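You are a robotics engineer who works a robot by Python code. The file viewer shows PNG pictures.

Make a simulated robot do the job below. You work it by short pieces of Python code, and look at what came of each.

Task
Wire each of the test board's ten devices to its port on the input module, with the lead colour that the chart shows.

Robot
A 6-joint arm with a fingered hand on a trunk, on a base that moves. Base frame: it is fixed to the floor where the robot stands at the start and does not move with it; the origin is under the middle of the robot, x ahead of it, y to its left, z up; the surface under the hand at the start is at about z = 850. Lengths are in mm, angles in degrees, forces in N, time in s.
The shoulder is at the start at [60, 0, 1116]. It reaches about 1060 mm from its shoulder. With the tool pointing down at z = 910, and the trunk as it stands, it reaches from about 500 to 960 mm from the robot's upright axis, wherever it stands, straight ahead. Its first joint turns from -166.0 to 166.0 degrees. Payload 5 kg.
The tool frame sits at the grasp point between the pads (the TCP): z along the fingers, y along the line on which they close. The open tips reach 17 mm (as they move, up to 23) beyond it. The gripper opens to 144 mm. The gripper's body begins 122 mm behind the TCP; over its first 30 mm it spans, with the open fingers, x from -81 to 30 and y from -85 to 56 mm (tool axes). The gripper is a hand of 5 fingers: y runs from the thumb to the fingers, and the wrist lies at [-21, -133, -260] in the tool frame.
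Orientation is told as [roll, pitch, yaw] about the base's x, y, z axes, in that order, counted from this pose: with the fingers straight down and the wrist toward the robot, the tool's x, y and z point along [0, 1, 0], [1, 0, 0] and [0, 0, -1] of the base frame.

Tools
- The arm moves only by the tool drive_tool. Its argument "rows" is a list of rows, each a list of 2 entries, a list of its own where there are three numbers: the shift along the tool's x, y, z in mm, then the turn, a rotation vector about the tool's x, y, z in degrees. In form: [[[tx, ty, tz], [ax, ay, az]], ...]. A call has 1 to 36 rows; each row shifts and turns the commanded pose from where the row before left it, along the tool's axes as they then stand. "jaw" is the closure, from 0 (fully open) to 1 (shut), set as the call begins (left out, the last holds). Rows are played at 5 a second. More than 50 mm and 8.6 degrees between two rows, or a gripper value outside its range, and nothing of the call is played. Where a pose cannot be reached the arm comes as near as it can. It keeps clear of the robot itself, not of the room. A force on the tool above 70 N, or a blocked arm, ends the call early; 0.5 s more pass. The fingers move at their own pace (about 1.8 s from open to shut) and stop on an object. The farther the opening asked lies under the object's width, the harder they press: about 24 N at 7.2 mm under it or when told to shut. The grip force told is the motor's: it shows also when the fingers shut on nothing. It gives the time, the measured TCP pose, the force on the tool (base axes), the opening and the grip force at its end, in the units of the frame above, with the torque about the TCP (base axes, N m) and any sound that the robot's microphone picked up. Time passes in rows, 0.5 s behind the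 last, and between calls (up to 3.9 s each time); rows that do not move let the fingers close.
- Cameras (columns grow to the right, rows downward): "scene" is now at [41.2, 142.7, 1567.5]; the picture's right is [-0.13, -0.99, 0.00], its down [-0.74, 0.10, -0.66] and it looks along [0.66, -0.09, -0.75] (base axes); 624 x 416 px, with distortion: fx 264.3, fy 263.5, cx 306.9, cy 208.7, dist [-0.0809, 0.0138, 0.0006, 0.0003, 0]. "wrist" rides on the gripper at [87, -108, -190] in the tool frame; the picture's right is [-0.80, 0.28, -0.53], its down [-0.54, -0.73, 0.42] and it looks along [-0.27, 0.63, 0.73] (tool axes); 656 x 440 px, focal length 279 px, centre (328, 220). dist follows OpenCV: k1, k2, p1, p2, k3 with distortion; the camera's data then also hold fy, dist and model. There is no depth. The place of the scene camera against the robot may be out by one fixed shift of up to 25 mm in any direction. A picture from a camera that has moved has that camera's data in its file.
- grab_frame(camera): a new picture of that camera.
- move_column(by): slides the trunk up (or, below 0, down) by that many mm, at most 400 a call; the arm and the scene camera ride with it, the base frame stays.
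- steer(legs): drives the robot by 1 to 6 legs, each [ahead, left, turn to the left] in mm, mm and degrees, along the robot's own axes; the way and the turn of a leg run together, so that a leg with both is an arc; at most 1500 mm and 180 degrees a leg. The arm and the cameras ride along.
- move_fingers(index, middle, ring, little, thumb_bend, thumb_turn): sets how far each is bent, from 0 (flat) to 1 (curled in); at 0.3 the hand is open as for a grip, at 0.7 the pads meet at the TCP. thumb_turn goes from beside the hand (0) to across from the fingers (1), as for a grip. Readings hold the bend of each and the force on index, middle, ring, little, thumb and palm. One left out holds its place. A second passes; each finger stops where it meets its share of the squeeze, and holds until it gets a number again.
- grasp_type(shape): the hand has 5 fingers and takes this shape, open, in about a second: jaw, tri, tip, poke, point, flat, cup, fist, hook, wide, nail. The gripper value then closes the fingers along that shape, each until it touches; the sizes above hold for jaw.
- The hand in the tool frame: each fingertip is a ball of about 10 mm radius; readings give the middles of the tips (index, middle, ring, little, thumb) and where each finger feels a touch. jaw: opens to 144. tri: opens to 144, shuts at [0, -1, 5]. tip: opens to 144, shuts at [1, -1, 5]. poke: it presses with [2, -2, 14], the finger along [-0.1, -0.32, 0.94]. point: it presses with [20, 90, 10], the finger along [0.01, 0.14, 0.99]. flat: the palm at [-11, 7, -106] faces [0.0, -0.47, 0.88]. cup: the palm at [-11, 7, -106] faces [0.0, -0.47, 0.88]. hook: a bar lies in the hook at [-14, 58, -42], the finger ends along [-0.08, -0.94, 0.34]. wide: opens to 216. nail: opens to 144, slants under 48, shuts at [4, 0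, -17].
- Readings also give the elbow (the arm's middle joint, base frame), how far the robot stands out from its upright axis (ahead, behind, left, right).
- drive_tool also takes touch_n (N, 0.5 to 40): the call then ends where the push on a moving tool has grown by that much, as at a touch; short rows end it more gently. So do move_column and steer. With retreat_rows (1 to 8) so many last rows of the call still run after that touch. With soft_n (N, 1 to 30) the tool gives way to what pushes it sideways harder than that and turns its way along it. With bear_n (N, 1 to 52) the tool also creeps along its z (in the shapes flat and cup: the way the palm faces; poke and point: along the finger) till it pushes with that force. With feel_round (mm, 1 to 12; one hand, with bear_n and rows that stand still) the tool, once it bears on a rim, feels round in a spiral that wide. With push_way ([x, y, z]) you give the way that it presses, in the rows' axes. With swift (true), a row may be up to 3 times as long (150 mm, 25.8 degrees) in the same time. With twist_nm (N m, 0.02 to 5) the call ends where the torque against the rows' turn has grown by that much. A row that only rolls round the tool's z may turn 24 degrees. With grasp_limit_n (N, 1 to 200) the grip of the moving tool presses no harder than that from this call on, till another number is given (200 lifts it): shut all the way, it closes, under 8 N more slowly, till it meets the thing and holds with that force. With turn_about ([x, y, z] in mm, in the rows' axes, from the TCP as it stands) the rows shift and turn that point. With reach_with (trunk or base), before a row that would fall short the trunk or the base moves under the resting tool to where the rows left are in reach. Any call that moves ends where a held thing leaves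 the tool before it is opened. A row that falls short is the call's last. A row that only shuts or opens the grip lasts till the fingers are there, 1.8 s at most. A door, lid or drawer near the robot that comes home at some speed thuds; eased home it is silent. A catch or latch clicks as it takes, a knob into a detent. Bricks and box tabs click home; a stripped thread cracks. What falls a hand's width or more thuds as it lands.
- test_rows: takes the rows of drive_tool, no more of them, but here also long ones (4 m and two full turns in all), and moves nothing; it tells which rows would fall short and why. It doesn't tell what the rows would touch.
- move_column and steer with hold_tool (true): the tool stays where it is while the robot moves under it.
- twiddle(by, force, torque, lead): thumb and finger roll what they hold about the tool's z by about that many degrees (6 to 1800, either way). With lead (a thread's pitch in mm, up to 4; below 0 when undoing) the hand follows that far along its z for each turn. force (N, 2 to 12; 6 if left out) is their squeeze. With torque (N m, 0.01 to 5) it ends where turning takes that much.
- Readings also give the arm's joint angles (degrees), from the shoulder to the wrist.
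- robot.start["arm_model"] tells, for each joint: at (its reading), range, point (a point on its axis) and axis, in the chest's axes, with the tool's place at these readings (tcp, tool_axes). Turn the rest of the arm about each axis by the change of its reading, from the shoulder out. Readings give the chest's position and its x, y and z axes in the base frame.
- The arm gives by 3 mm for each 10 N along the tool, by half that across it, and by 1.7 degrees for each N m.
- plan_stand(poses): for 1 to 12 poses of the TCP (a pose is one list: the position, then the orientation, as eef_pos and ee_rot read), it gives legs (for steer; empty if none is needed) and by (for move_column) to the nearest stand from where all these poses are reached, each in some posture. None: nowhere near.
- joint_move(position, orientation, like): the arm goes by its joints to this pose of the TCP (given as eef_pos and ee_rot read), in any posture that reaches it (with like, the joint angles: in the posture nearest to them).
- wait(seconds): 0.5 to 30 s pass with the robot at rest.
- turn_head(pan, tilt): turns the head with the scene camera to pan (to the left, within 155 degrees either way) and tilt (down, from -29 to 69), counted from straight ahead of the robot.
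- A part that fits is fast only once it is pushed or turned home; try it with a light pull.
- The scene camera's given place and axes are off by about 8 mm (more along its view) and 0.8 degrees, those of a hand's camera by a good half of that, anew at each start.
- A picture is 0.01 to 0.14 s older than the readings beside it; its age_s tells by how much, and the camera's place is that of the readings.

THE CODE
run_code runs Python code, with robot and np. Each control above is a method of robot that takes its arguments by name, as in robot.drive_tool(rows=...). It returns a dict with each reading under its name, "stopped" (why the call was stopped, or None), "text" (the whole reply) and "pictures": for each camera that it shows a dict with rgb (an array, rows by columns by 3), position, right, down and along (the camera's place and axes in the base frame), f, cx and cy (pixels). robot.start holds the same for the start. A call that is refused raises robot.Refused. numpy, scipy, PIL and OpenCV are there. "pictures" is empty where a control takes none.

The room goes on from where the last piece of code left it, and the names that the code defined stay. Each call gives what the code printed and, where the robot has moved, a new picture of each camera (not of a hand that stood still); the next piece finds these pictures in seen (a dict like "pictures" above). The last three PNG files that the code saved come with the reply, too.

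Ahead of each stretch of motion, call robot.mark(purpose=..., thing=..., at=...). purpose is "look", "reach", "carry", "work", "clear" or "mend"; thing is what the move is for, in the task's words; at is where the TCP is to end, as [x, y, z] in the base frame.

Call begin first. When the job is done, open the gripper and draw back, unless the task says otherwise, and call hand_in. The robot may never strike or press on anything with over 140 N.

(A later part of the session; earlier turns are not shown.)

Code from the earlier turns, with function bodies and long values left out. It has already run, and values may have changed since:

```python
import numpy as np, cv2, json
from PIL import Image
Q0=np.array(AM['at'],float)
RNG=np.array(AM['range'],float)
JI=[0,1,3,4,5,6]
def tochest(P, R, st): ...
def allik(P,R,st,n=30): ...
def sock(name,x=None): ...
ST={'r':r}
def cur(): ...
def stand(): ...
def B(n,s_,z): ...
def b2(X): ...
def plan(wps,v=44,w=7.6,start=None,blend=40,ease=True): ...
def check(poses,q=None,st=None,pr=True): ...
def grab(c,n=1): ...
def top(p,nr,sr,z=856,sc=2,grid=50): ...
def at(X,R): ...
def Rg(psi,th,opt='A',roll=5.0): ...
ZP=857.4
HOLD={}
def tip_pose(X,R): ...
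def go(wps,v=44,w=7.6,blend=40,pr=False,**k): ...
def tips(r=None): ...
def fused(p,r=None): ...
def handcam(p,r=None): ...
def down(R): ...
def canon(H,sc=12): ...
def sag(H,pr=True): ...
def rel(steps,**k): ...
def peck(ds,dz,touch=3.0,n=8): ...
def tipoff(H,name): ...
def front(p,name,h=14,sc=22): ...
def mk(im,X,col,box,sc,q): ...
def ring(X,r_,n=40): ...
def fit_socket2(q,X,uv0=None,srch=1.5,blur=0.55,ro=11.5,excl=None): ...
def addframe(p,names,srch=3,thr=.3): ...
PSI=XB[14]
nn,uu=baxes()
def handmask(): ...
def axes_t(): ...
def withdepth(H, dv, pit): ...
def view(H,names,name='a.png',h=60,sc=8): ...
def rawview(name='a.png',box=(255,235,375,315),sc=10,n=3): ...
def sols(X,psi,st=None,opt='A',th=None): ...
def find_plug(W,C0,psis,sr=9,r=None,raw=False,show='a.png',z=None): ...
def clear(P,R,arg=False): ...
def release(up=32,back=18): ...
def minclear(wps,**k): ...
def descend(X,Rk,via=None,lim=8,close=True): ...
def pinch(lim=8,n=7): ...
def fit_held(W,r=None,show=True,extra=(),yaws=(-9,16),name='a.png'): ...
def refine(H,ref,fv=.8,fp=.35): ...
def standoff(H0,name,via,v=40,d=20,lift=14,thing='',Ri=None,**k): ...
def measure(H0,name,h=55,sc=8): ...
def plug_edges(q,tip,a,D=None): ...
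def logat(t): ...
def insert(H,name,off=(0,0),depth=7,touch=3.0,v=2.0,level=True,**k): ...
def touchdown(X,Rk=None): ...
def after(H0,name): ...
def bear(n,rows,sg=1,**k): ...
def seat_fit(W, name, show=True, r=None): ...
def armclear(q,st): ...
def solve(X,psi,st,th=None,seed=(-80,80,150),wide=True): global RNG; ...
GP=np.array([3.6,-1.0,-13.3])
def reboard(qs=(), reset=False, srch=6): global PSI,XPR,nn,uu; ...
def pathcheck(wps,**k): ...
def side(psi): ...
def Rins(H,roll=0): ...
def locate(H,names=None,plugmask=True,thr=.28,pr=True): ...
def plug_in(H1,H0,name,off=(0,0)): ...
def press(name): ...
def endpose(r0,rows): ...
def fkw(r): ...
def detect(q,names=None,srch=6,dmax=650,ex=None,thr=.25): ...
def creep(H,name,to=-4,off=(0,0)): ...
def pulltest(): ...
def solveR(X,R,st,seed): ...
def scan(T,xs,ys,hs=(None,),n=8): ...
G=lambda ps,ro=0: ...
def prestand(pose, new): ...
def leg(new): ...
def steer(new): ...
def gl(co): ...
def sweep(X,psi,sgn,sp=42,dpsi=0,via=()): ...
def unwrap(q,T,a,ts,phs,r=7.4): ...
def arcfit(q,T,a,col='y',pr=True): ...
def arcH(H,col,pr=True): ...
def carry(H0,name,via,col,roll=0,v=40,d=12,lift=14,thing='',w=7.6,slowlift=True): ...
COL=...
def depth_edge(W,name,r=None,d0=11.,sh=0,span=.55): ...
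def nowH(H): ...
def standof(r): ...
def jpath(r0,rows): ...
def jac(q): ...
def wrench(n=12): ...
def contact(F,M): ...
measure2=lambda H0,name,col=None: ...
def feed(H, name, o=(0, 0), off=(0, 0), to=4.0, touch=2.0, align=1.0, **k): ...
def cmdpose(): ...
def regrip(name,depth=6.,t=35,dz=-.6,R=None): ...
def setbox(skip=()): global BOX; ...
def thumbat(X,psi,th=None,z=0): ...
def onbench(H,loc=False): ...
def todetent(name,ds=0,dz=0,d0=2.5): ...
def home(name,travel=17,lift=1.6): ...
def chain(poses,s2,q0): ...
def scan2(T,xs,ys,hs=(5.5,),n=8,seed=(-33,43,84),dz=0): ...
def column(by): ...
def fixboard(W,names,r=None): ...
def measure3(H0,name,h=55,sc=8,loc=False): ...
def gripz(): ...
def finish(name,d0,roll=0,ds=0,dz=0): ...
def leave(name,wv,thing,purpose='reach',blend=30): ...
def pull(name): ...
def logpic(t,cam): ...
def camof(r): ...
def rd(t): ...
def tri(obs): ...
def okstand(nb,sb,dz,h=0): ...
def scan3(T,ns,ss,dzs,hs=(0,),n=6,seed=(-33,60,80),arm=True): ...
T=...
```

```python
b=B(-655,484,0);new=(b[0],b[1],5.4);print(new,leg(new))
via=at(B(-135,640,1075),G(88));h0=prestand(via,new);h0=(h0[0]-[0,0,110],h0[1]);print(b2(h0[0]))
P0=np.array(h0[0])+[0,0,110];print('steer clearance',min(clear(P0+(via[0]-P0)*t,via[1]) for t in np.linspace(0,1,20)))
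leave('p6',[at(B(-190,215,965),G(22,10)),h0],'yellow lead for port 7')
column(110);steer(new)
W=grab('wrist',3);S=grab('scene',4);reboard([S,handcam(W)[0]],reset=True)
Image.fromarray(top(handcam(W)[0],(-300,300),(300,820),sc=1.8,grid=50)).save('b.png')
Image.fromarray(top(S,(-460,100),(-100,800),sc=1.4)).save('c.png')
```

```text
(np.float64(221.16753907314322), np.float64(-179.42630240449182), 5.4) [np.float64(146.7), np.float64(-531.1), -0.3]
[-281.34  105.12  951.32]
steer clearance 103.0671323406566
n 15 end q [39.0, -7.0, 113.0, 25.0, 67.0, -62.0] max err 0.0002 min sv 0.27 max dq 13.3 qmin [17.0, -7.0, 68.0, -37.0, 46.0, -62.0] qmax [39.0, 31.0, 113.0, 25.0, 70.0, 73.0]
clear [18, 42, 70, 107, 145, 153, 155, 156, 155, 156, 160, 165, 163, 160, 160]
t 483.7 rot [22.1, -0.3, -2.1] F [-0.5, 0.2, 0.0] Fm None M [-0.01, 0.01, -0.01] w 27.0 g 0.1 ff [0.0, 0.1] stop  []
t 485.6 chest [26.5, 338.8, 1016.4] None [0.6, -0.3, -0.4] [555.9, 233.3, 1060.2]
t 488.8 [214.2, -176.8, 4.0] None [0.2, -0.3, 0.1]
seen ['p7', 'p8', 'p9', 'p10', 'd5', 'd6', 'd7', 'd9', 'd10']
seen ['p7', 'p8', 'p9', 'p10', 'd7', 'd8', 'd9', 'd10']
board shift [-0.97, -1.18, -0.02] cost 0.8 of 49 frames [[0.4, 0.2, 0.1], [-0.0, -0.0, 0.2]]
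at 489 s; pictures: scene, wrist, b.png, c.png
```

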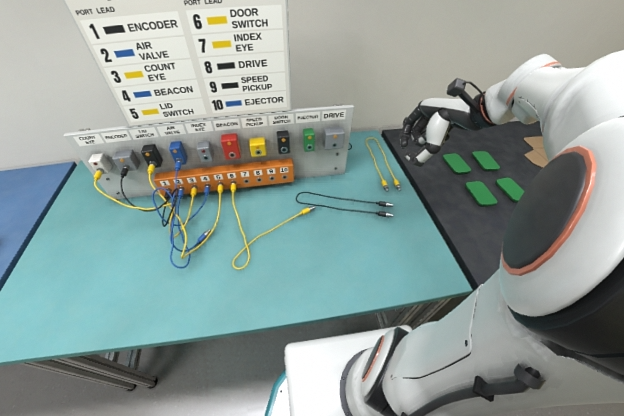

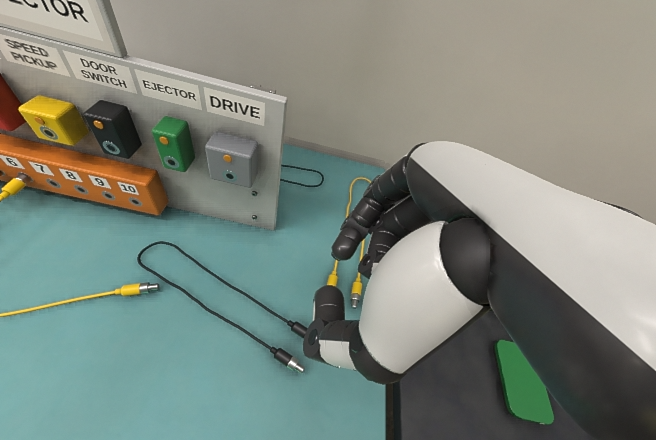

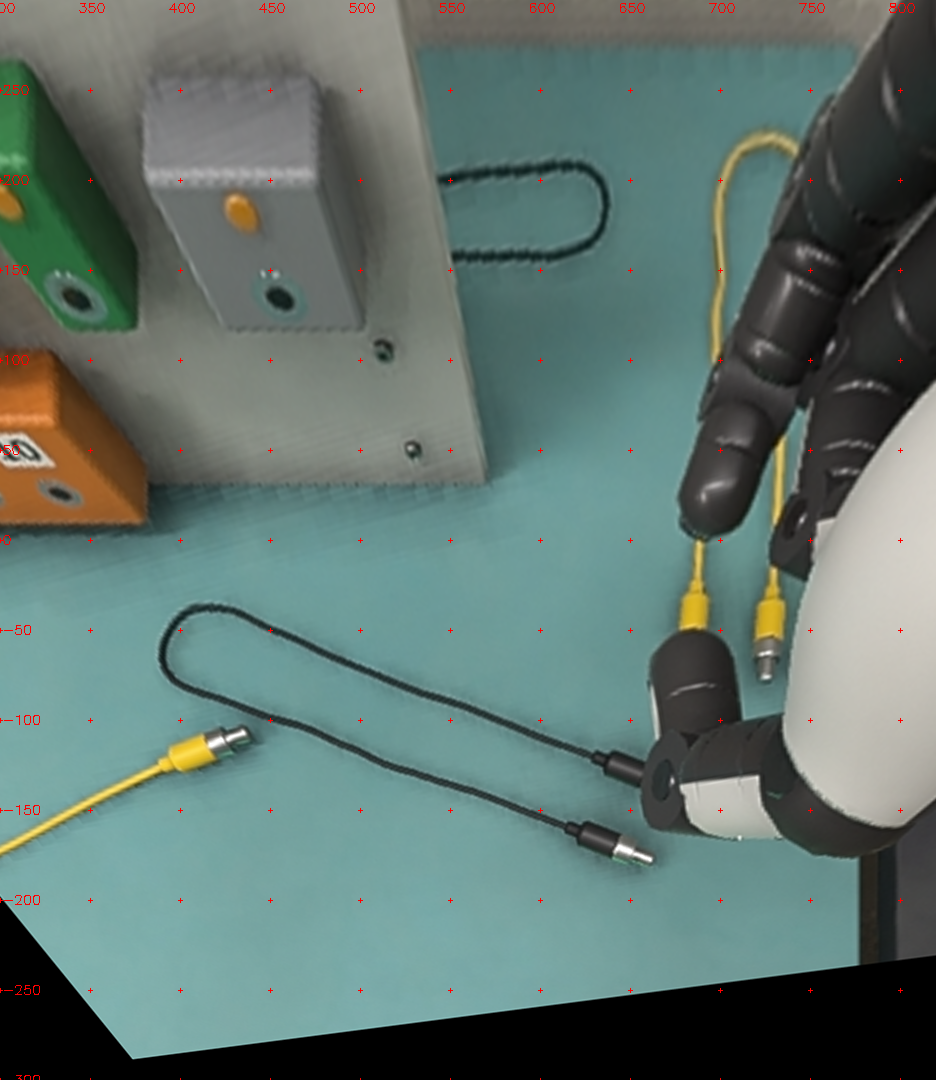

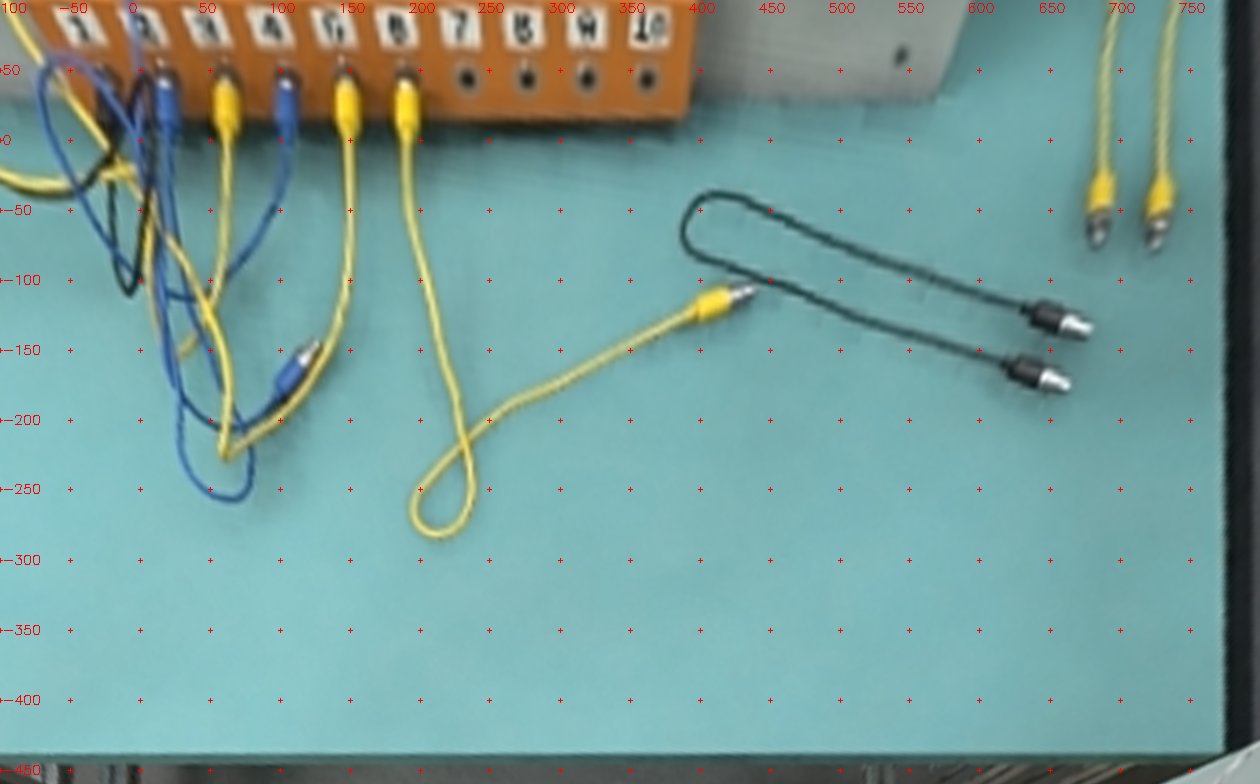

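```python
C,ps=find_plug(S,B(-40,685,ZP),np.arange(172,192,4.),show=None);C2,ps2=find_plug(W,B(-43,727,ZP),np.arange(172,192,4.),show=None)
wv=[at(B(-70,678,985),G(150)),at(C-side(ps)*3+[0,0,42],G(ps-4))]
c=pathcheck(wv,blend=30);print(check([at(C-side(ps)*3+[0,0,10],G(ps-1))],q=check(plan(wv),pr=False)[-1][0]))
robot.mark(purpose='reach',thing='yellow lead for port 7',at=at(C,G(ps))[0].tolist())
assert c>3;r=go(wv,blend=30)
W=grab('wrist',3);C,ps=find_plug(W,C,np.arange(172,192,4.));C2,ps2=find_plug(W,C2,np.arange(172,192,4.),show='b.png')
```

```text
plug [-37.68 685.39 857.4 ] psi 183.0 score 0.92
plug [-43.86 727.3  857.4 ] psi 180.4 score 1.04
n 14 end q [26.0, 63.0, 35.0, -30.0, 147.0, -160.0] max err 0.0002 min sv 0.1 max dq 9.9 qmin [26.0, -4.0, 35.0, -30.0, 69.0, -160.0] qmax [40.0, 63.0, 112.0, 26.0, 147.0, -67.0]
clear [135, 124, 113, 104, 94, 86, 79, 73, 67, 62, 58, 55, 53, 53]
n 1 end q [25.0, 66.0, 35.0, -30.0, 145.0, -161.0] max err 0.0 min sv 0.11 max dq 2.6 qmin [25.0, 66.0, 35.0, -30.0, 145.0, -161.0] qmax [25.0, 66.0, 35.0, -30.0, 145.0, -161.0]
[(array([  25.48,   65.96,    0.  ,   34.88,  -30.37,  145.32, -161.41]), np.float64(2.2497245215506414e-05), np.float64(0.10573944068448651), np.float64(2.6305569626707808))]
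t 492.8 rot [21.8, -0.2, 88.8] F [-0.3, -0.2, 0.7] Fm None M [0.0, -0.01, 0.0] w 27.0 g 0.0 ff [0.0, 0.0] stop  []
plug [-32.54 689.23 857.4 ] psi 168.3 score 0.65
plug [-46.76 727.84 857.4 ] psi 178.9 score 0.66
at 493 s; pictures: scene, wrist, a.png, b.png
```

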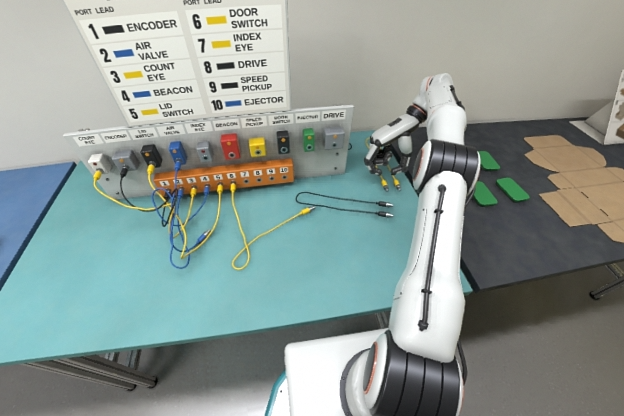

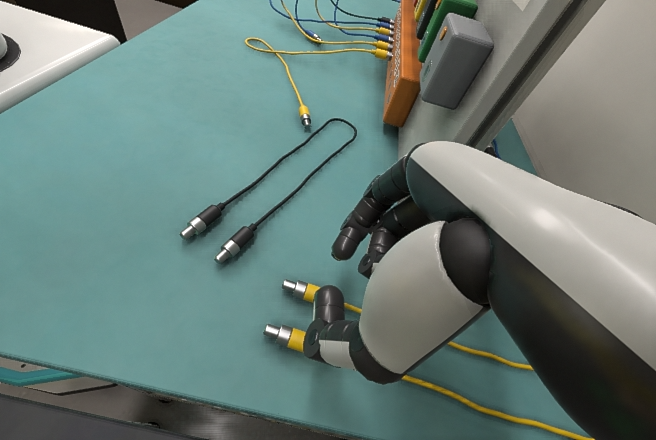

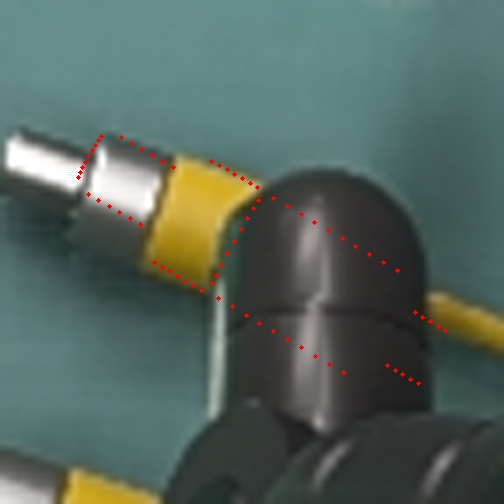

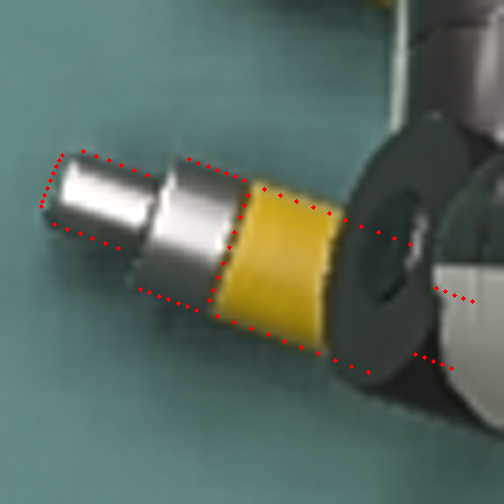

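```python
import time, inspect
S=grab('scene',4);W=grab('wrist',3)
Image.fromarray(cv2.resize(S['rgb'],None,fx=2,fy=2,interpolation=cv2.INTER_CUBIC)).save('a.png')
Image.fromarray(cv2.resize(W['rgb'],None,fx=2,fy=2,interpolation=cv2.INTER_CUBIC)).save('b.png')
Image.fromarray(top(handcam(W)[0],(-160,120),(600,800),sc=4,grid=20)).save('c.png')
tips();print(ST['r']['text'])
```

```text
TCP [-39.45 683.19 888.1 ] tipsB [-33.14 659.41 904.64] [-39.07 708.86 905.43] touch [] B
time_s: 492.8
eef_pos: [851.4, -321.3, 888.1]
ee_rot: [21.8, -0.2, 88.8]
force: [-0.3, -0.2, 0.7]
moment: [0.0, -0.01, 0.0]
width: 27.0
grip_force: 0.0
shape: nail
bend: [0.72, 0.93, 0.95, 0.96, 0.48, 1.0]
finger forces: [0.0, 0.0, 0.0, 0.0, 0.0, 0.0]
fingertips: [[2.8, 24.4, -16.6], [-12.6, -5.9, -67.2], [-35.0, -9.6, -78.9], [-51.3, -11.6, -88.6], [3.4, -25.4, -17.4]]
joint angles: [26.3, 62.3, 0.0, 36.4, -29.5, 146.5, -159.2]
elbow: [583.1, -300.6, 1149.5]
joints allow a turn about the tool's z of: [210.0, 0.0]
trunk travel left (down, up): [-426.0, 164.0]
robot x, y, heading: [214.1, -176.8, 4.0]
stands out: [784.0, 319.0, 319.0, 398.0]
chest position: [218.1, -179.8, 1016.3]
chest axes: [[0.9976, 0.0692, -0.0016], [-0.0692, 0.9976, 0.0004], [0.0016, -0.0003, 1.0]]
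head pan, tilt: [-7.8, 48.6]
at 493 s; pictures: a.png, b.png, c.png
```

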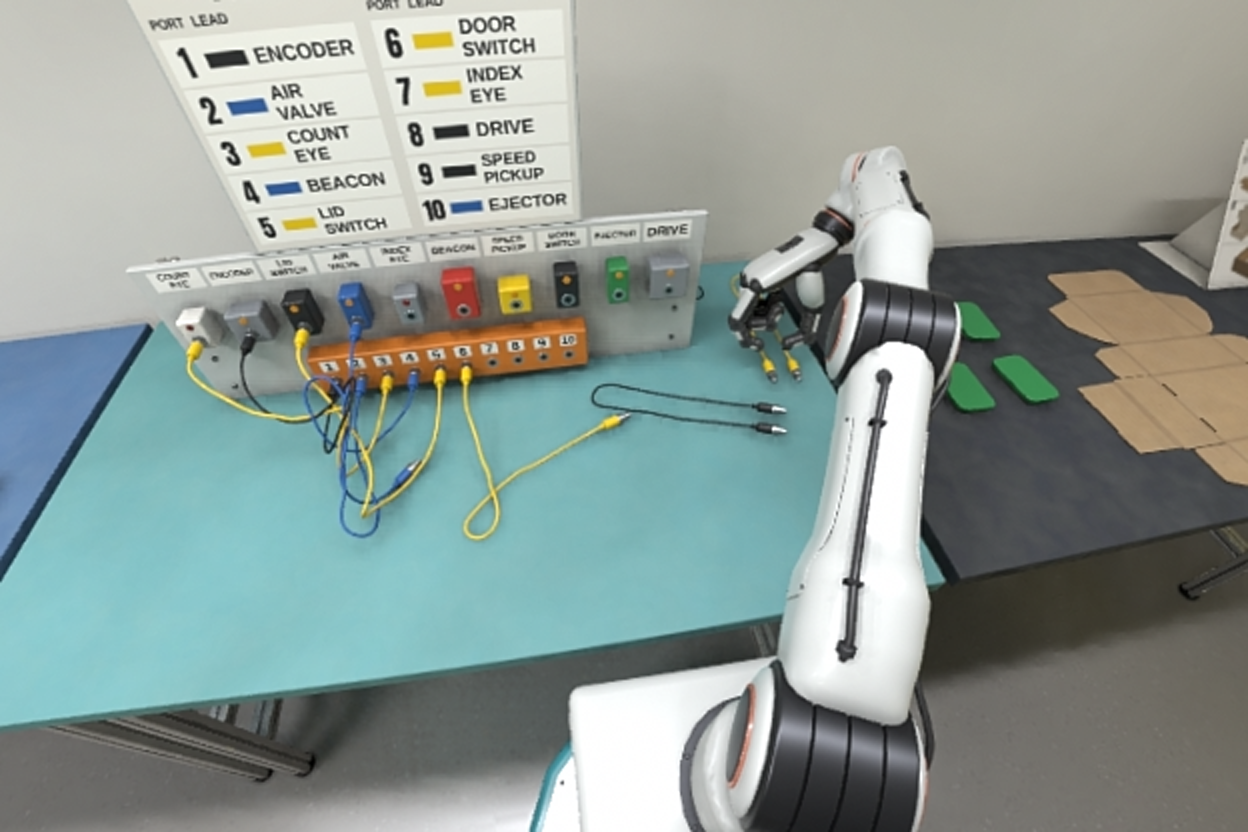

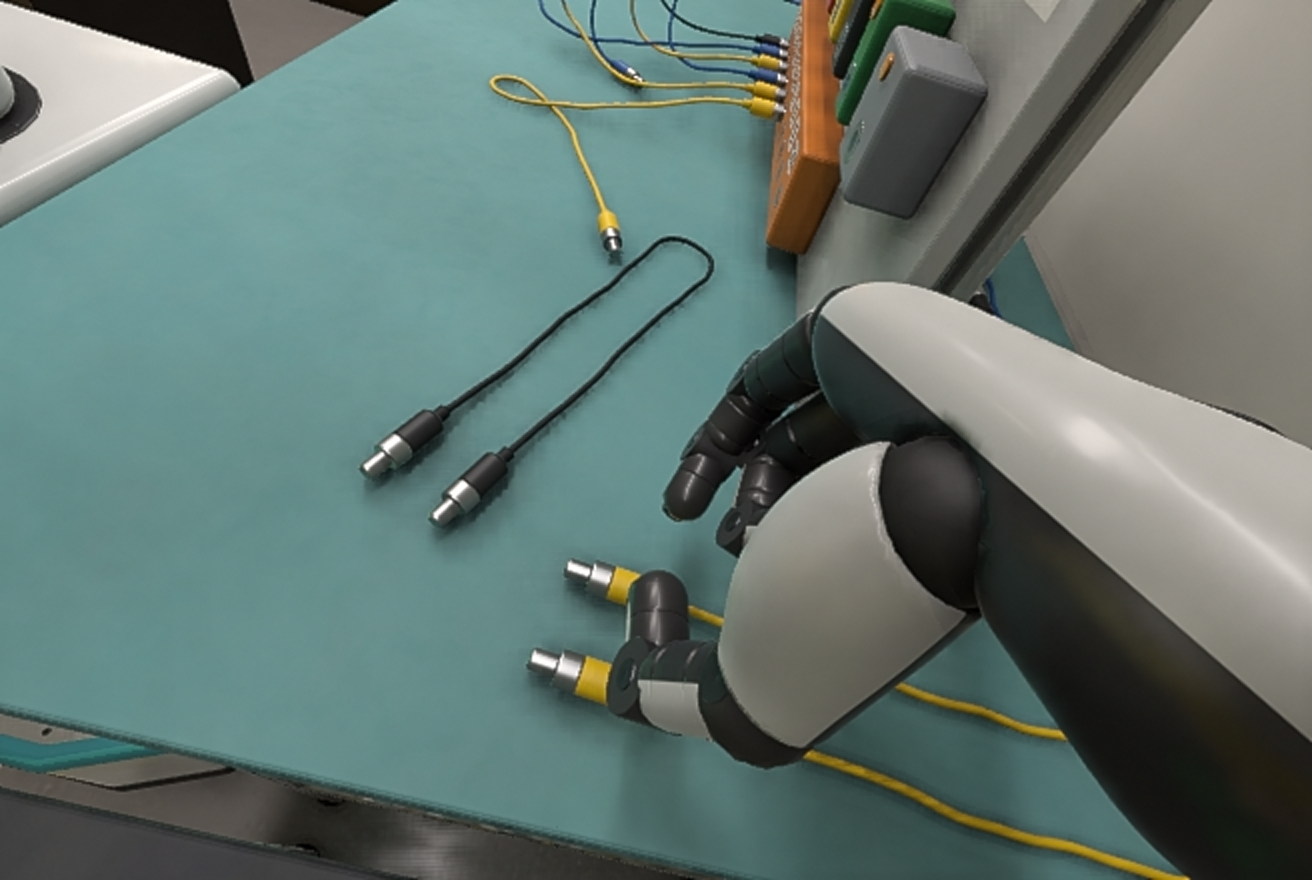

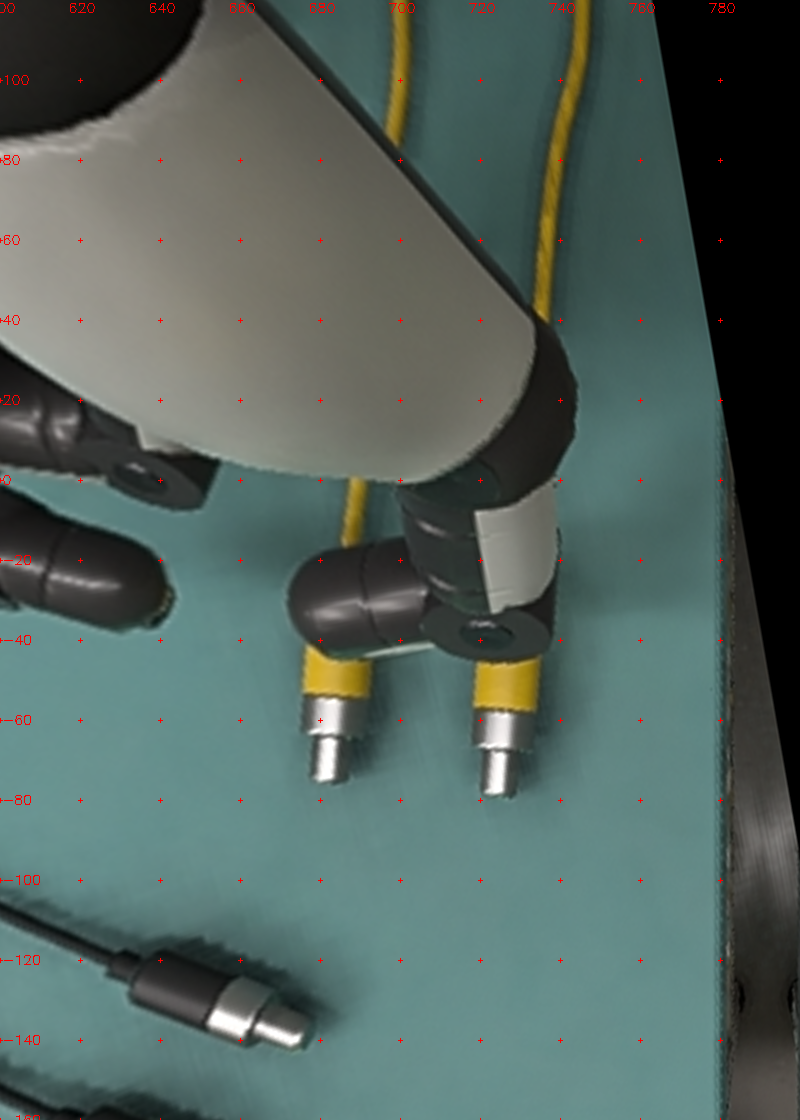

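```python
setbox()
C=B(-43,685.3,ZP)
robot.mark(purpose='reach',thing='yellow lead for port 7',at=at(C,G(172))[0].tolist())
Cn=sweep(C,178.5,+1,sp=42,dpsi=-10)
W=grab('wrist',3)
C,ps=find_plug(W,Cn,np.arange(160,190,3.),sr=7)
Image.fromarray(top(handcam(W)[0],(-120,60),(600,780),sc=4,grid=20)).save('c.png')
```

```text
clear 35
t 495.8 rot [22.1, 0.5, 78.9] F [-0.2, 1.6, 4.1] Fm None M [-0.23, -0.01, 0.05] w 26.0 g 0.1 ff [0.0, 4.3] stop stopped in row 9: the force on the tool changed by as much as was aske []
TCP [-40.09 658.82 849.5 ] tipsB [-29.64 636.32 865.72] [-42.53 681.61 867.24] touch [[-5.4, -57.8, -16.4]] B [-45.7  717.31 863.17]
plug [-41.7  667.17 857.4 ] psi 176.5 score 0.82
at 496 s; pictures: scene, wrist, a.png, c.png
```

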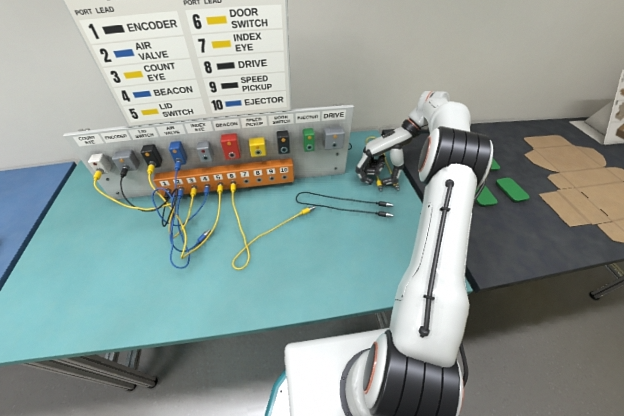

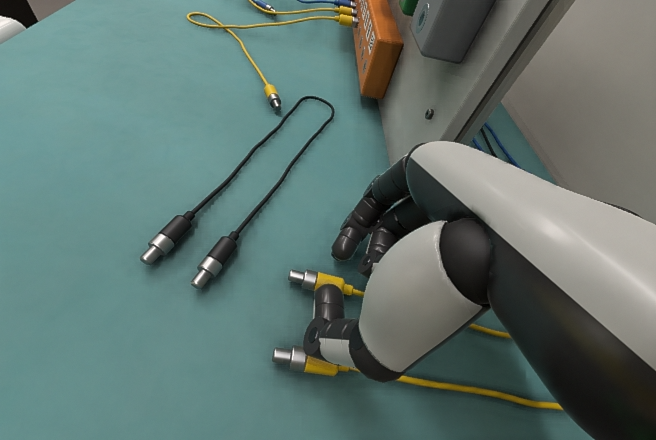

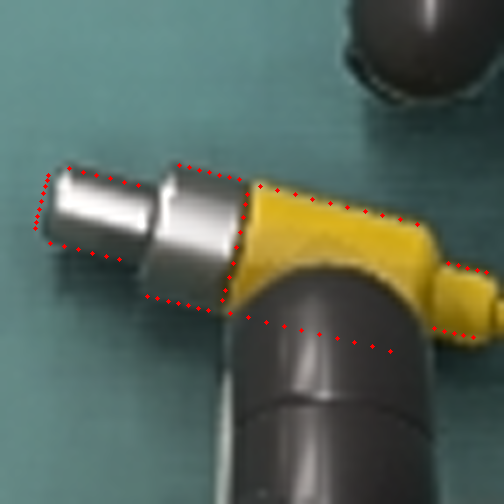

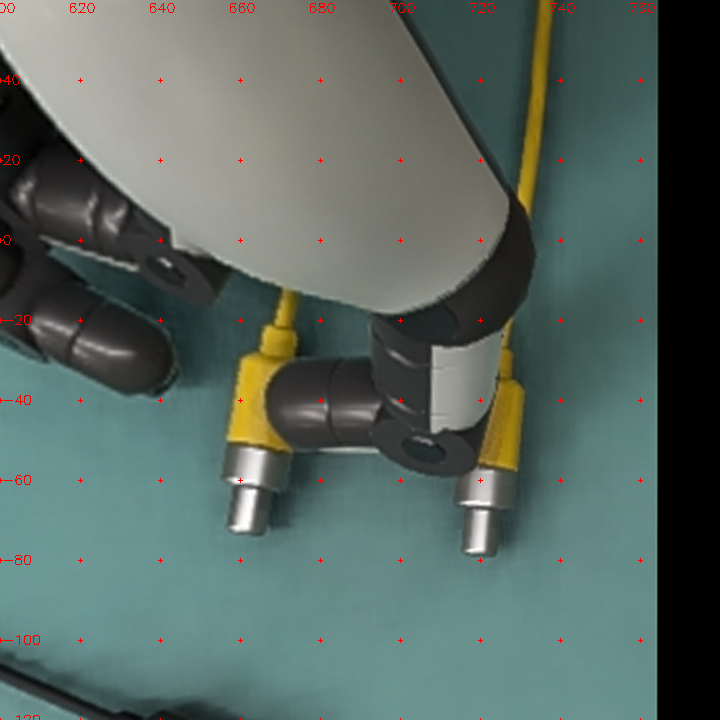

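```python
touchdown(C-side(172)*18,G(171))
W=grab('wrist',3)
C,ps=find_plug(W,C-side(172)*11,np.arange(160,190,3.),sr=7)
P,R=cur();print('GP',b2(P+R@GP))
Image.fromarray(top(handcam(W)[0],(-120,60),(600,780),sc=4,grid=20)).save('c.png')
```

```text
t 496.9 rot [22.1, 0.7, 79.0] F [0.0, 1.7, 2.4] Fm None M [-0.2, 0.03, 0.02] w 26.2 g 0.0 ff [0.0, 3.0] stop stopped in row 2: the force on the tool changed by as much as was aske []
TCP [-40.64 658.27 849.5 ] tipsB [-30.21 635.69 865.63] [-43.73 682.98 867.07] touch [[-6.0, -59.5, -16.5]] B [-46.05 718.52 863.26]
plug [-39.63 665.18 857.4 ] psi 192.3 score 0.49
GP [-39.27 659.54 863.19]
at 497 s; pictures: scene, wrist, a.png, c.png
```

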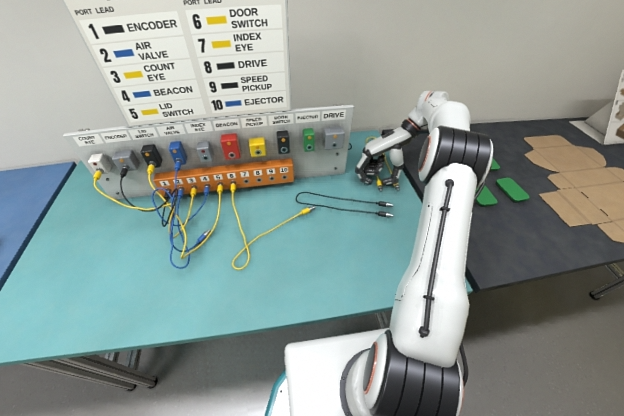

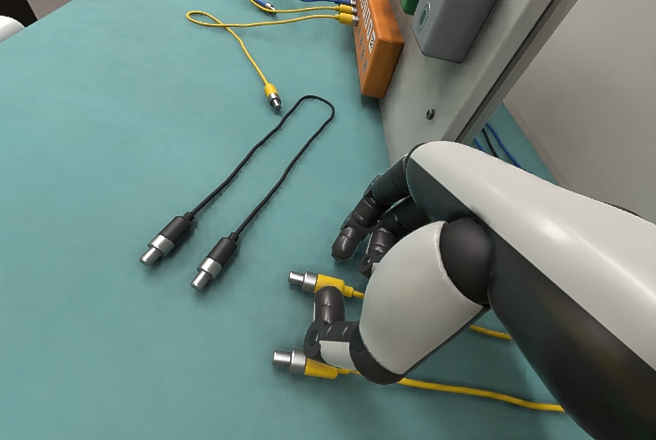

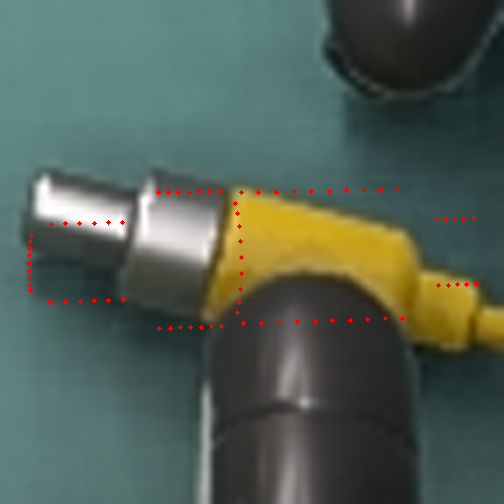

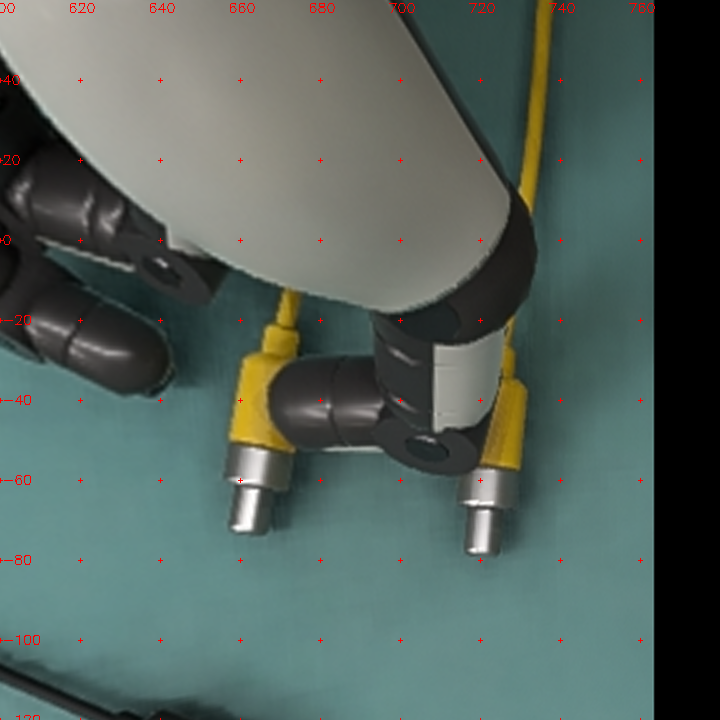

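```python
C=B(-41.7,667.5,ZP);Rk=G(170.5);T=at(C-side(172)*18,Rk)[0];P,R=cur()
r=go([(P+(T-P)*[.3,.3,0]+[0,0,2.5],R),(np.r_[T[:2],P[2]+1.],Rk)],v=5,blend=2);tips()
touchdown(C-side(172)*19,Rk)
W=grab('wrist',3)
C,ps=find_plug(W,C-side(172)*11,np.arange(160,186,3.),sr=7)
P,R=cur();print('GP',b2(P+R@GP))
Image.fromarray(top(handcam(W)[0],(-120,60),(600,780),sc=4,grid=20)).save('c.png')
```

```text
t 498.1 rot [22.2, -0.6, 80.3] F [0.0, 0.0, 0.0] Fm None M [-0.01, 0.0, 0.0] w 26.3 g 0.0 ff [0.1, 0.1] stop  []
TCP [-41.5  649.25 846.2 ] tipsB [-31.66 626.81 862.88] [-44.58 673.98 863.65] touch [] B
t 499.9 rot [21.8, -0.2, 80.8] F [0.9, -0.5, 0.0] Fm None M [0.02, -0.02, -0.03] w 26.8 g 0.1 ff [0.7, 0.0] stop stopped in row 4: the force on the tool changed by as much as was aske []
TCP [-37.29 647.23 845.1 ] tipsB [-28.3  625.14 861.15] [-40.25 671.84 862.75] touch [[-2.7, 16.0, -6.5]] B [-28.52 633.   850.19]
plug [-39.73 654.4  857.4 ] psi 177.9 score 0.86
GP [-36.01 648.65 858.78]
at 500 s; pictures: scene, wrist, a.png, c.png
```

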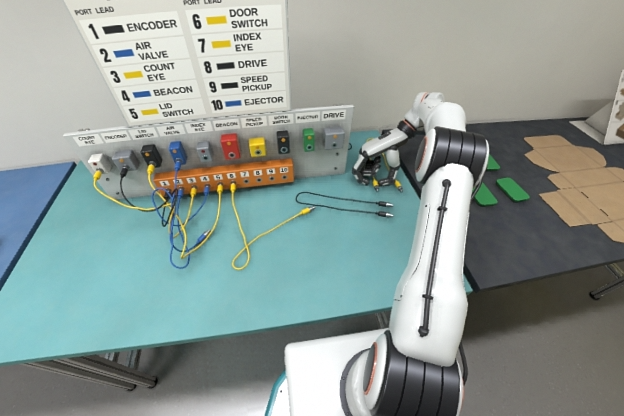

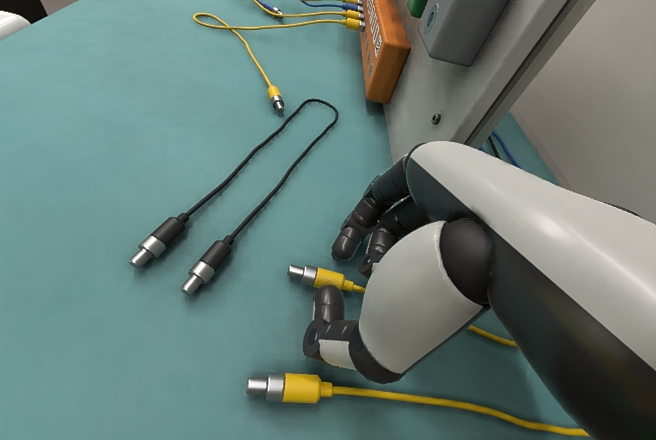

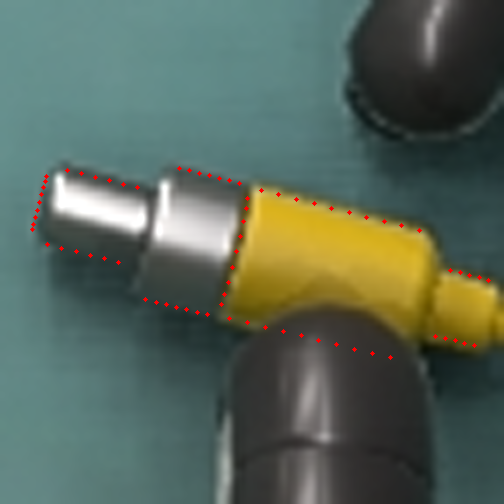

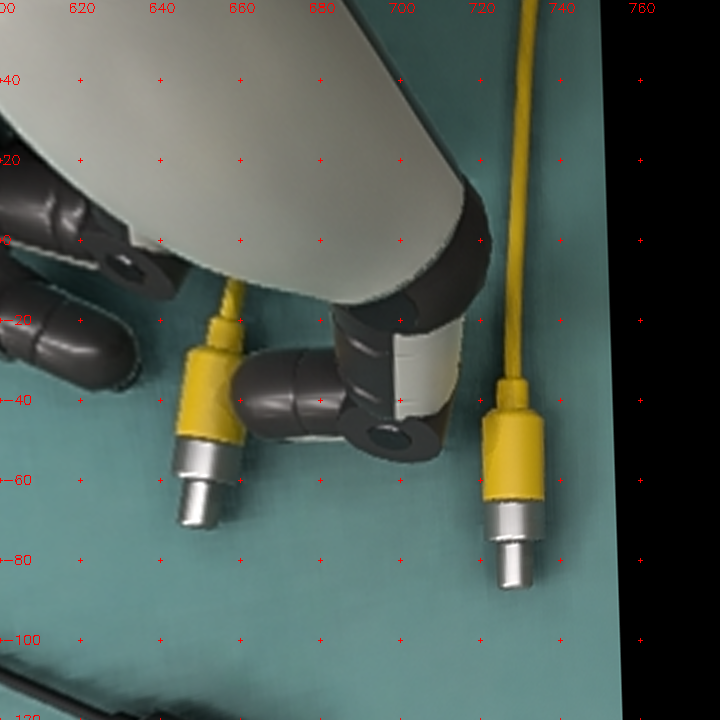

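```python
pinch(13,7)
H0=onbench(fit_held(grab('wrist',3)))
```

```text
t 502.9 rot [21.6, -0.2, 80.7] F [-0.1, 0.2, 3.9] Fm [-0.5, 0.08, 2.94] M [-0.01, -0.05, 0.0] w 7.7 g 13.3 ff [11.3, 12.0] stop  []
TCP [-37.83 649.79 844.2 ] tipsB [-33.5  638.48 860.92] [-38.22 667.12 862.13] touch [[4.0, 5.1, -14.5], [1.8, -8.7, -14.2]] B [-34.99 645.32 859.17] [-36.61 659.15 858.03]
held: fwd 0.9 left 0.80 yaw 5.6 (tip left 4.04) score 0.69
on bench: dv -0.95 pit 0.36
at 503 s; pictures: scene, wrist, a.png
```

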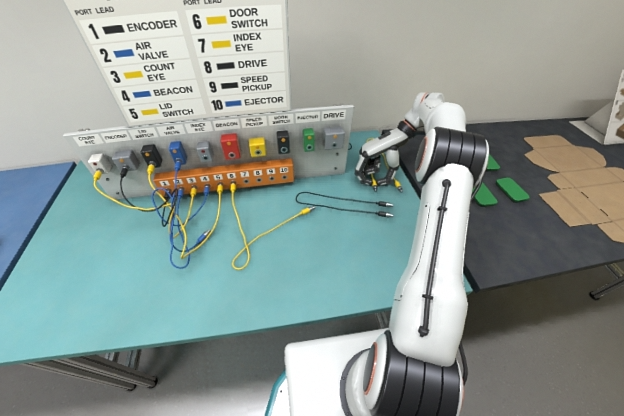

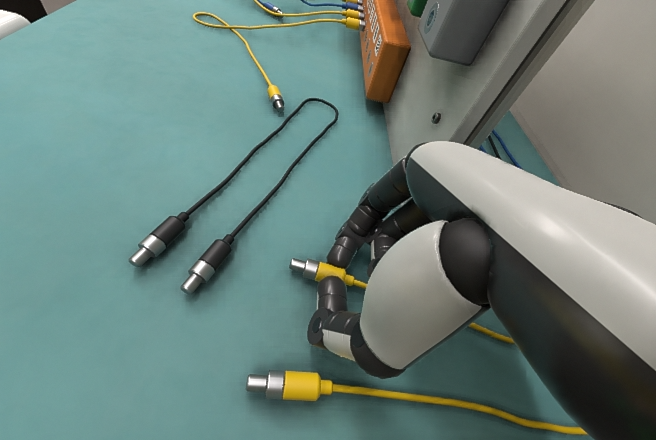

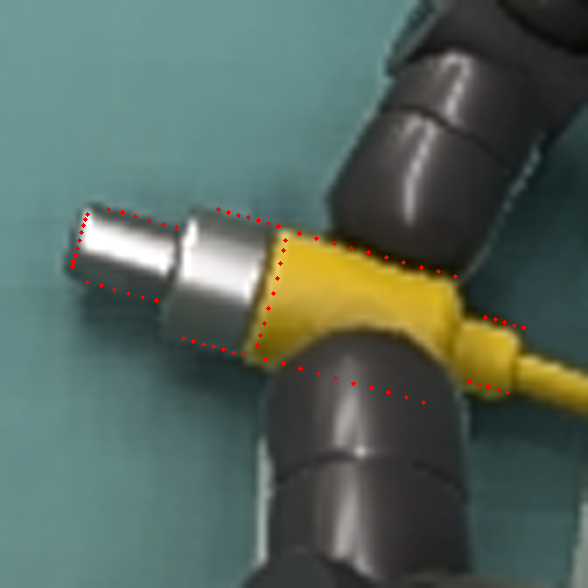

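```python
def dry(H0,name,via,roll=0,v=40,d=12,lift=14,w=7.6,st=None):
    HOLD['c'],HOLD['a']=H0['c'],H0['a'];P,R=cur();Ri=Rins(H0,roll);S_=sock(name)
    wps=([(P+[0,0,lift],R)] if lift else [])+[tip_pose(x[0],x[1]) if isinstance(x,tuple) else tip_pose(x,Ri) for x in via]+[tip_pose(S_-nn*(d+42),Ri),tip_pose(S_-nn*(d+14),Ri)]
    pp=[(P+[0,0,7],R)];pp+=plan(wps,v,w,blend=24,start=pp[-1]);pp+=[tip_pose(S_-nn*(d+x),Ri) for x in(7,2.5,0)]
    o=check(pp);c=[min(clear(*p),armclear(x[0],stand())) for p,x in zip(pp,o)];print(np.round(c).astype(int).tolist());print([round(x[2],2) for x in o]);print([round(x[3]) for x in o])
W=grab('wrist',5);H0=onbench(fit_held(W,yaws=(2,10)))
via=[(B(-120,630,905),G(160)),(B(-140,550,945),G(120,5)),(B(-135,410,950),G(62,12)),(B(-105,285,925),G(12,18))]
dry(H0,'p7',via,roll=18,d=11)
```

```text
held: fwd 0.9 left 0.81 yaw 5.6 (tip left 4.03) score 0.69
on bench: dv -0.95 pit 0.36
n 29 end q [-36.0, 24.0, 97.0, -50.0, 75.0, 133.0] max err 0.0001 min sv 0.18 max dq 25.3 qmin [-38.0, -16.0, 53.0, -50.0, 32.0, -140.0] qmax [30.0, 56.0, 137.0, 30.0, 122.0, 136.0]
[30, 35, 51, 52, 46, 43, 41, 41, 42, 42, 46, 50, 57, 64, 72, 82, 88, 95, 102, 111, 116, 121, 97, 57, 17, 8, 8, 8, 6]
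[np.float64(0.22), np.float64(0.25), np.float64(0.31), np.float64(0.35), np.float64(0.37), np.float64(0.39), np.float64(0.41), np.float64(0.42), np.float64(0.43), np.float64(0.41), np.float64(0.36), np.float64(0.32), np.float64(0.27), np.float64(0.23), np.float64(0.19), np.float64(0.18), np.float64(0.19), np.float64(0.21), np.float64(0.25), np.float64(0.29), np.float64(0.33), np.float64(0.36), np.float64(0.39), np.float64(0.39), np.float64(0.37), np.float64(0.36), np.float64(0.36), np.float64(0.36), np.float64(0.36)]
[1, 6, 13, 8, 8, 8, 8, 8, 8, 9, 10, 12, 14, 18, 22, 25, 25, 22, 18, 14, 11, 9, 7, 9, 9, 3, 1, 1, 0]
at 503 s; pictures: a.png
```

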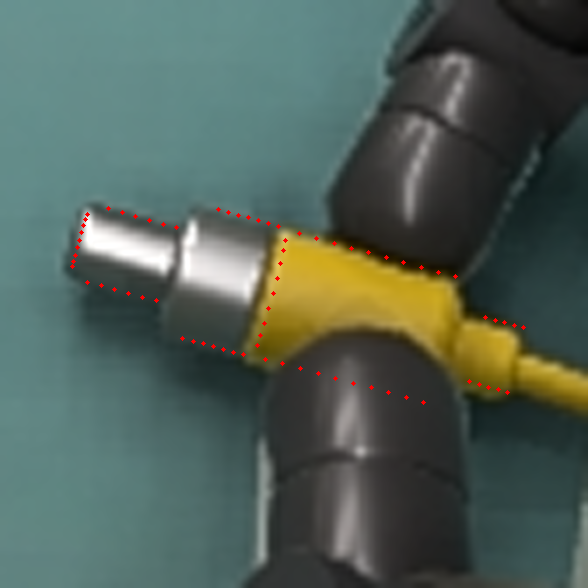

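```python
def dry(H0,name,via,roll=0,v=40,d=12,lift=14,w=7.6,st=None):
    HOLD['c'],HOLD['a']=H0['c'],H0['a'];P,R=cur();Ri=Rins(H0,roll);S_=sock(name)
    wps=([(P+[0,0,lift],R)] if lift else [])+[tip_pose(x[0],x[1]) if isinstance(x,tuple) else tip_pose(x,Ri) for x in via]+[tip_pose(S_-nn*(d+42),Ri),tip_pose(S_-nn*(d+14),Ri)]
    pp=[(P+[0,0,7],R)];pp+=plan(wps,v,w,blend=24,start=pp[-1]);pp+=[tip_pose(S_-nn*(d+x),Ri) for x in(7,2.5,0)]
    o=check(pp);c=[min(clear(*p),armclear(x[0],stand())) for p,x in zip(pp,o)];print('  clear',np.round(c).astype(int).tolist())
for z,ro in[(950,0),(975,0),(975,10),(975,18),(950,18)]:
    via=[(B(-115,630,905),G(160,ro*.2)),(B(-120,550,z-5),G(120,ro*.7)),(B(-110,410,z),G(62,ro)),(B(-100,285,930),G(12,18))]
    print(z,ro);dry(H0,'p7',via,roll=18,d=11)
```

```text
950 0
n 29 end q [-36.0, 24.0, 97.0, -50.0, 75.0, 133.0] max err 0.0002 min sv 0.09 max dq 47.6 qmin [-38.0, -16.0, 53.0, -55.0, 16.0, -140.0] qmax [30.0, 56.0, 140.0, 45.0, 122.0, 136.0]
  clear [30, 35, 49, 46, 39, 33, 29, 28, 26, 26, 30, 35, 41, 48, 56, 65, 72, 79, 88, 98, 106, 114, 97, 57, 17, 8, 8, 8, 6]
975 0
n 29 end q [-36.0, 24.0, 97.0, -50.0, 75.0, 133.0] max err 0.0002 min sv 0.12 max dq 39.5 qmin [-38.0, -19.0, 53.0, -54.0, 21.0, -140.0] qmax [30.0, 56.0, 138.0, 40.0, 122.0, 136.0]
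  clear [30, 35, 49, 44, 36, 31, 29, 28, 26, 26, 30, 35, 41, 48, 56, 65, 72, 79, 88, 97, 106, 114, 97, 57, 17, 8, 8, 8, 6]
975 10
n 29 end q [-36.0, 24.0, 97.0, -50.0, 75.0, 133.0] max err 0.0001 min sv 0.19 max dq 24.5 qmin [-38.0, -14.0, 53.0, -50.0, 33.0, -140.0] qmax [28.0, 56.0, 133.0, 26.0, 122.0, 136.0]
  clear [30, 34, 46, 44, 35, 28, 25, 23, 21, 21, 24, 28, 34, 41, 49, 58, 66, 75, 85, 95, 106, 114, 96, 56, 17, 8, 8, 8, 6]
975 18
n 29 end q [-36.0, 24.0, 97.0, -50.0, 75.0, 133.0] max err 0.0002 min sv 0.22 max dq 21.0 qmin [-38.0, -11.0, 53.0, -50.0, 42.0, -140.0] qmax [27.0, 56.0, 130.0, 17.0, 122.0, 136.0]
  clear [30, 33, 44, 45, 35, 27, 23, 21, 19, 18, 20, 24, 30, 37, 45, 54, 63, 73, 83, 94, 106, 113, 97, 56, 17, 8, 8, 8, 6]
950 18
n 29 end q [-36.0, 24.0, 97.0, -50.0, 75.0, 133.0] max err 0.0001 min sv 0.22 max dq 21.9 qmin [-38.0, -10.0, 53.0, -50.0, 38.0, -140.0] qmax [27.0, 56.0, 131.0, 20.0, 122.0, 136.0]
  clear [30, 33, 44, 46, 39, 33, 27, 23, 20, 20, 22, 26, 32, 38, 46, 55, 65, 74, 85, 96, 105, 113, 97, 56, 17, 8, 8, 8, 6]
at 503 s; pictures: none, as the robot has not moved
```

```python
COL['p7']='y';print(COL)
via=[(B(-122,630,905),G(160,3)),(B(-135,550,950),G(120,12)),(B(-120,410,960),G(62,18)),(B(-100,285,930),G(12,18))]
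dry(H0,'p7',via,roll=18,d=11,w=7.)
H1=carry(H0,'p7',via,'y',roll=18,thing='yellow lead to port 7',d=11,w=7.)
W=H1['W']
for n in['p5','p6']: print(n,depth_edge(W,n));seat_fit(W,n,show=False)
```

```text
{'p1': 'k', 'd2': 'k', 'p2': 'b', 'p3': 'y', 'd1': 'y', 'd4': 'b', 'p4': 'b', 'd6': 'b', 'p5': 'y', 'd3': 'y', 'p6': 'y', 'd8': 'y', 'p7': 'y', 'd5': 'y', 'p8': 'k', 'd10': 'k', 'p9': 'k', 'd7': 'k', 'p10': 'b', 'd9': 'b'}
n 31 end q [-36.0, 24.0, 97.0, -50.0, 75.0, 133.0] max err 0.0002 min sv 0.22 max dq 19.9 qmin [-38.0, -12.0, 53.0, -50.0, 39.0, -140.0] qmax [28.0, 56.0, 132.0, 19.0, 122.0, 136.0]
  clear [30, 34, 48, 52, 47, 41, 37, 35, 34, 32, 32, 34, 38, 42, 48, 54, 62, 69, 77, 85, 93, 103, 110, 116, 96, 56, 17, 8, 8, 8, 6]
n 31 end q [-36.0, 24.0, 97.0, -50.0, 75.0, 133.0] max err 0.0002 min sv 0.22 max dq 19.9 qmin [-38.0, -12.0, 53.0, -50.0, 39.0, -140.0] qmax [28.0, 56.0, 132.0, 19.0, 122.0, 136.0]
clearance 6.1
t 510.0 rot [19.5, 17.7, -90.6] F [-0.3, -0.1, -0.3] Fm None M [0.01, -0.01, 0.02] w 6.7 g 5.4 ff [5.6, 5.6] stop  []
TCP [-44.1  236.01 879.3 ] tipsB [-46.83 252.75 891.9 ] [-46.34 225.22 901.67] touch [[2.5, 5.4, -14.3], [2.6, -7.8, -15.0]] B [-47.49 245.2  891.29] [-46.34 232.89 895.97]
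held: fwd 2.1 left 2.57 yaw 4.5 (tip left 5.16) score 0.74
dv -3.35 pit 0.36 tip [-10.02  -1.68  -5.83] w 6.7
reading-aim [-0.68 -1.11 -3.54]
p5 12.9
seat: depth 13.3 nose-left -0.3 shift -0.9 score 0.70
p6 12.5
seat: depth 13.1 nose-left -1.1 shift -1.1 score 0.65
at 511 s; pictures: scene, wrist, a.png
```

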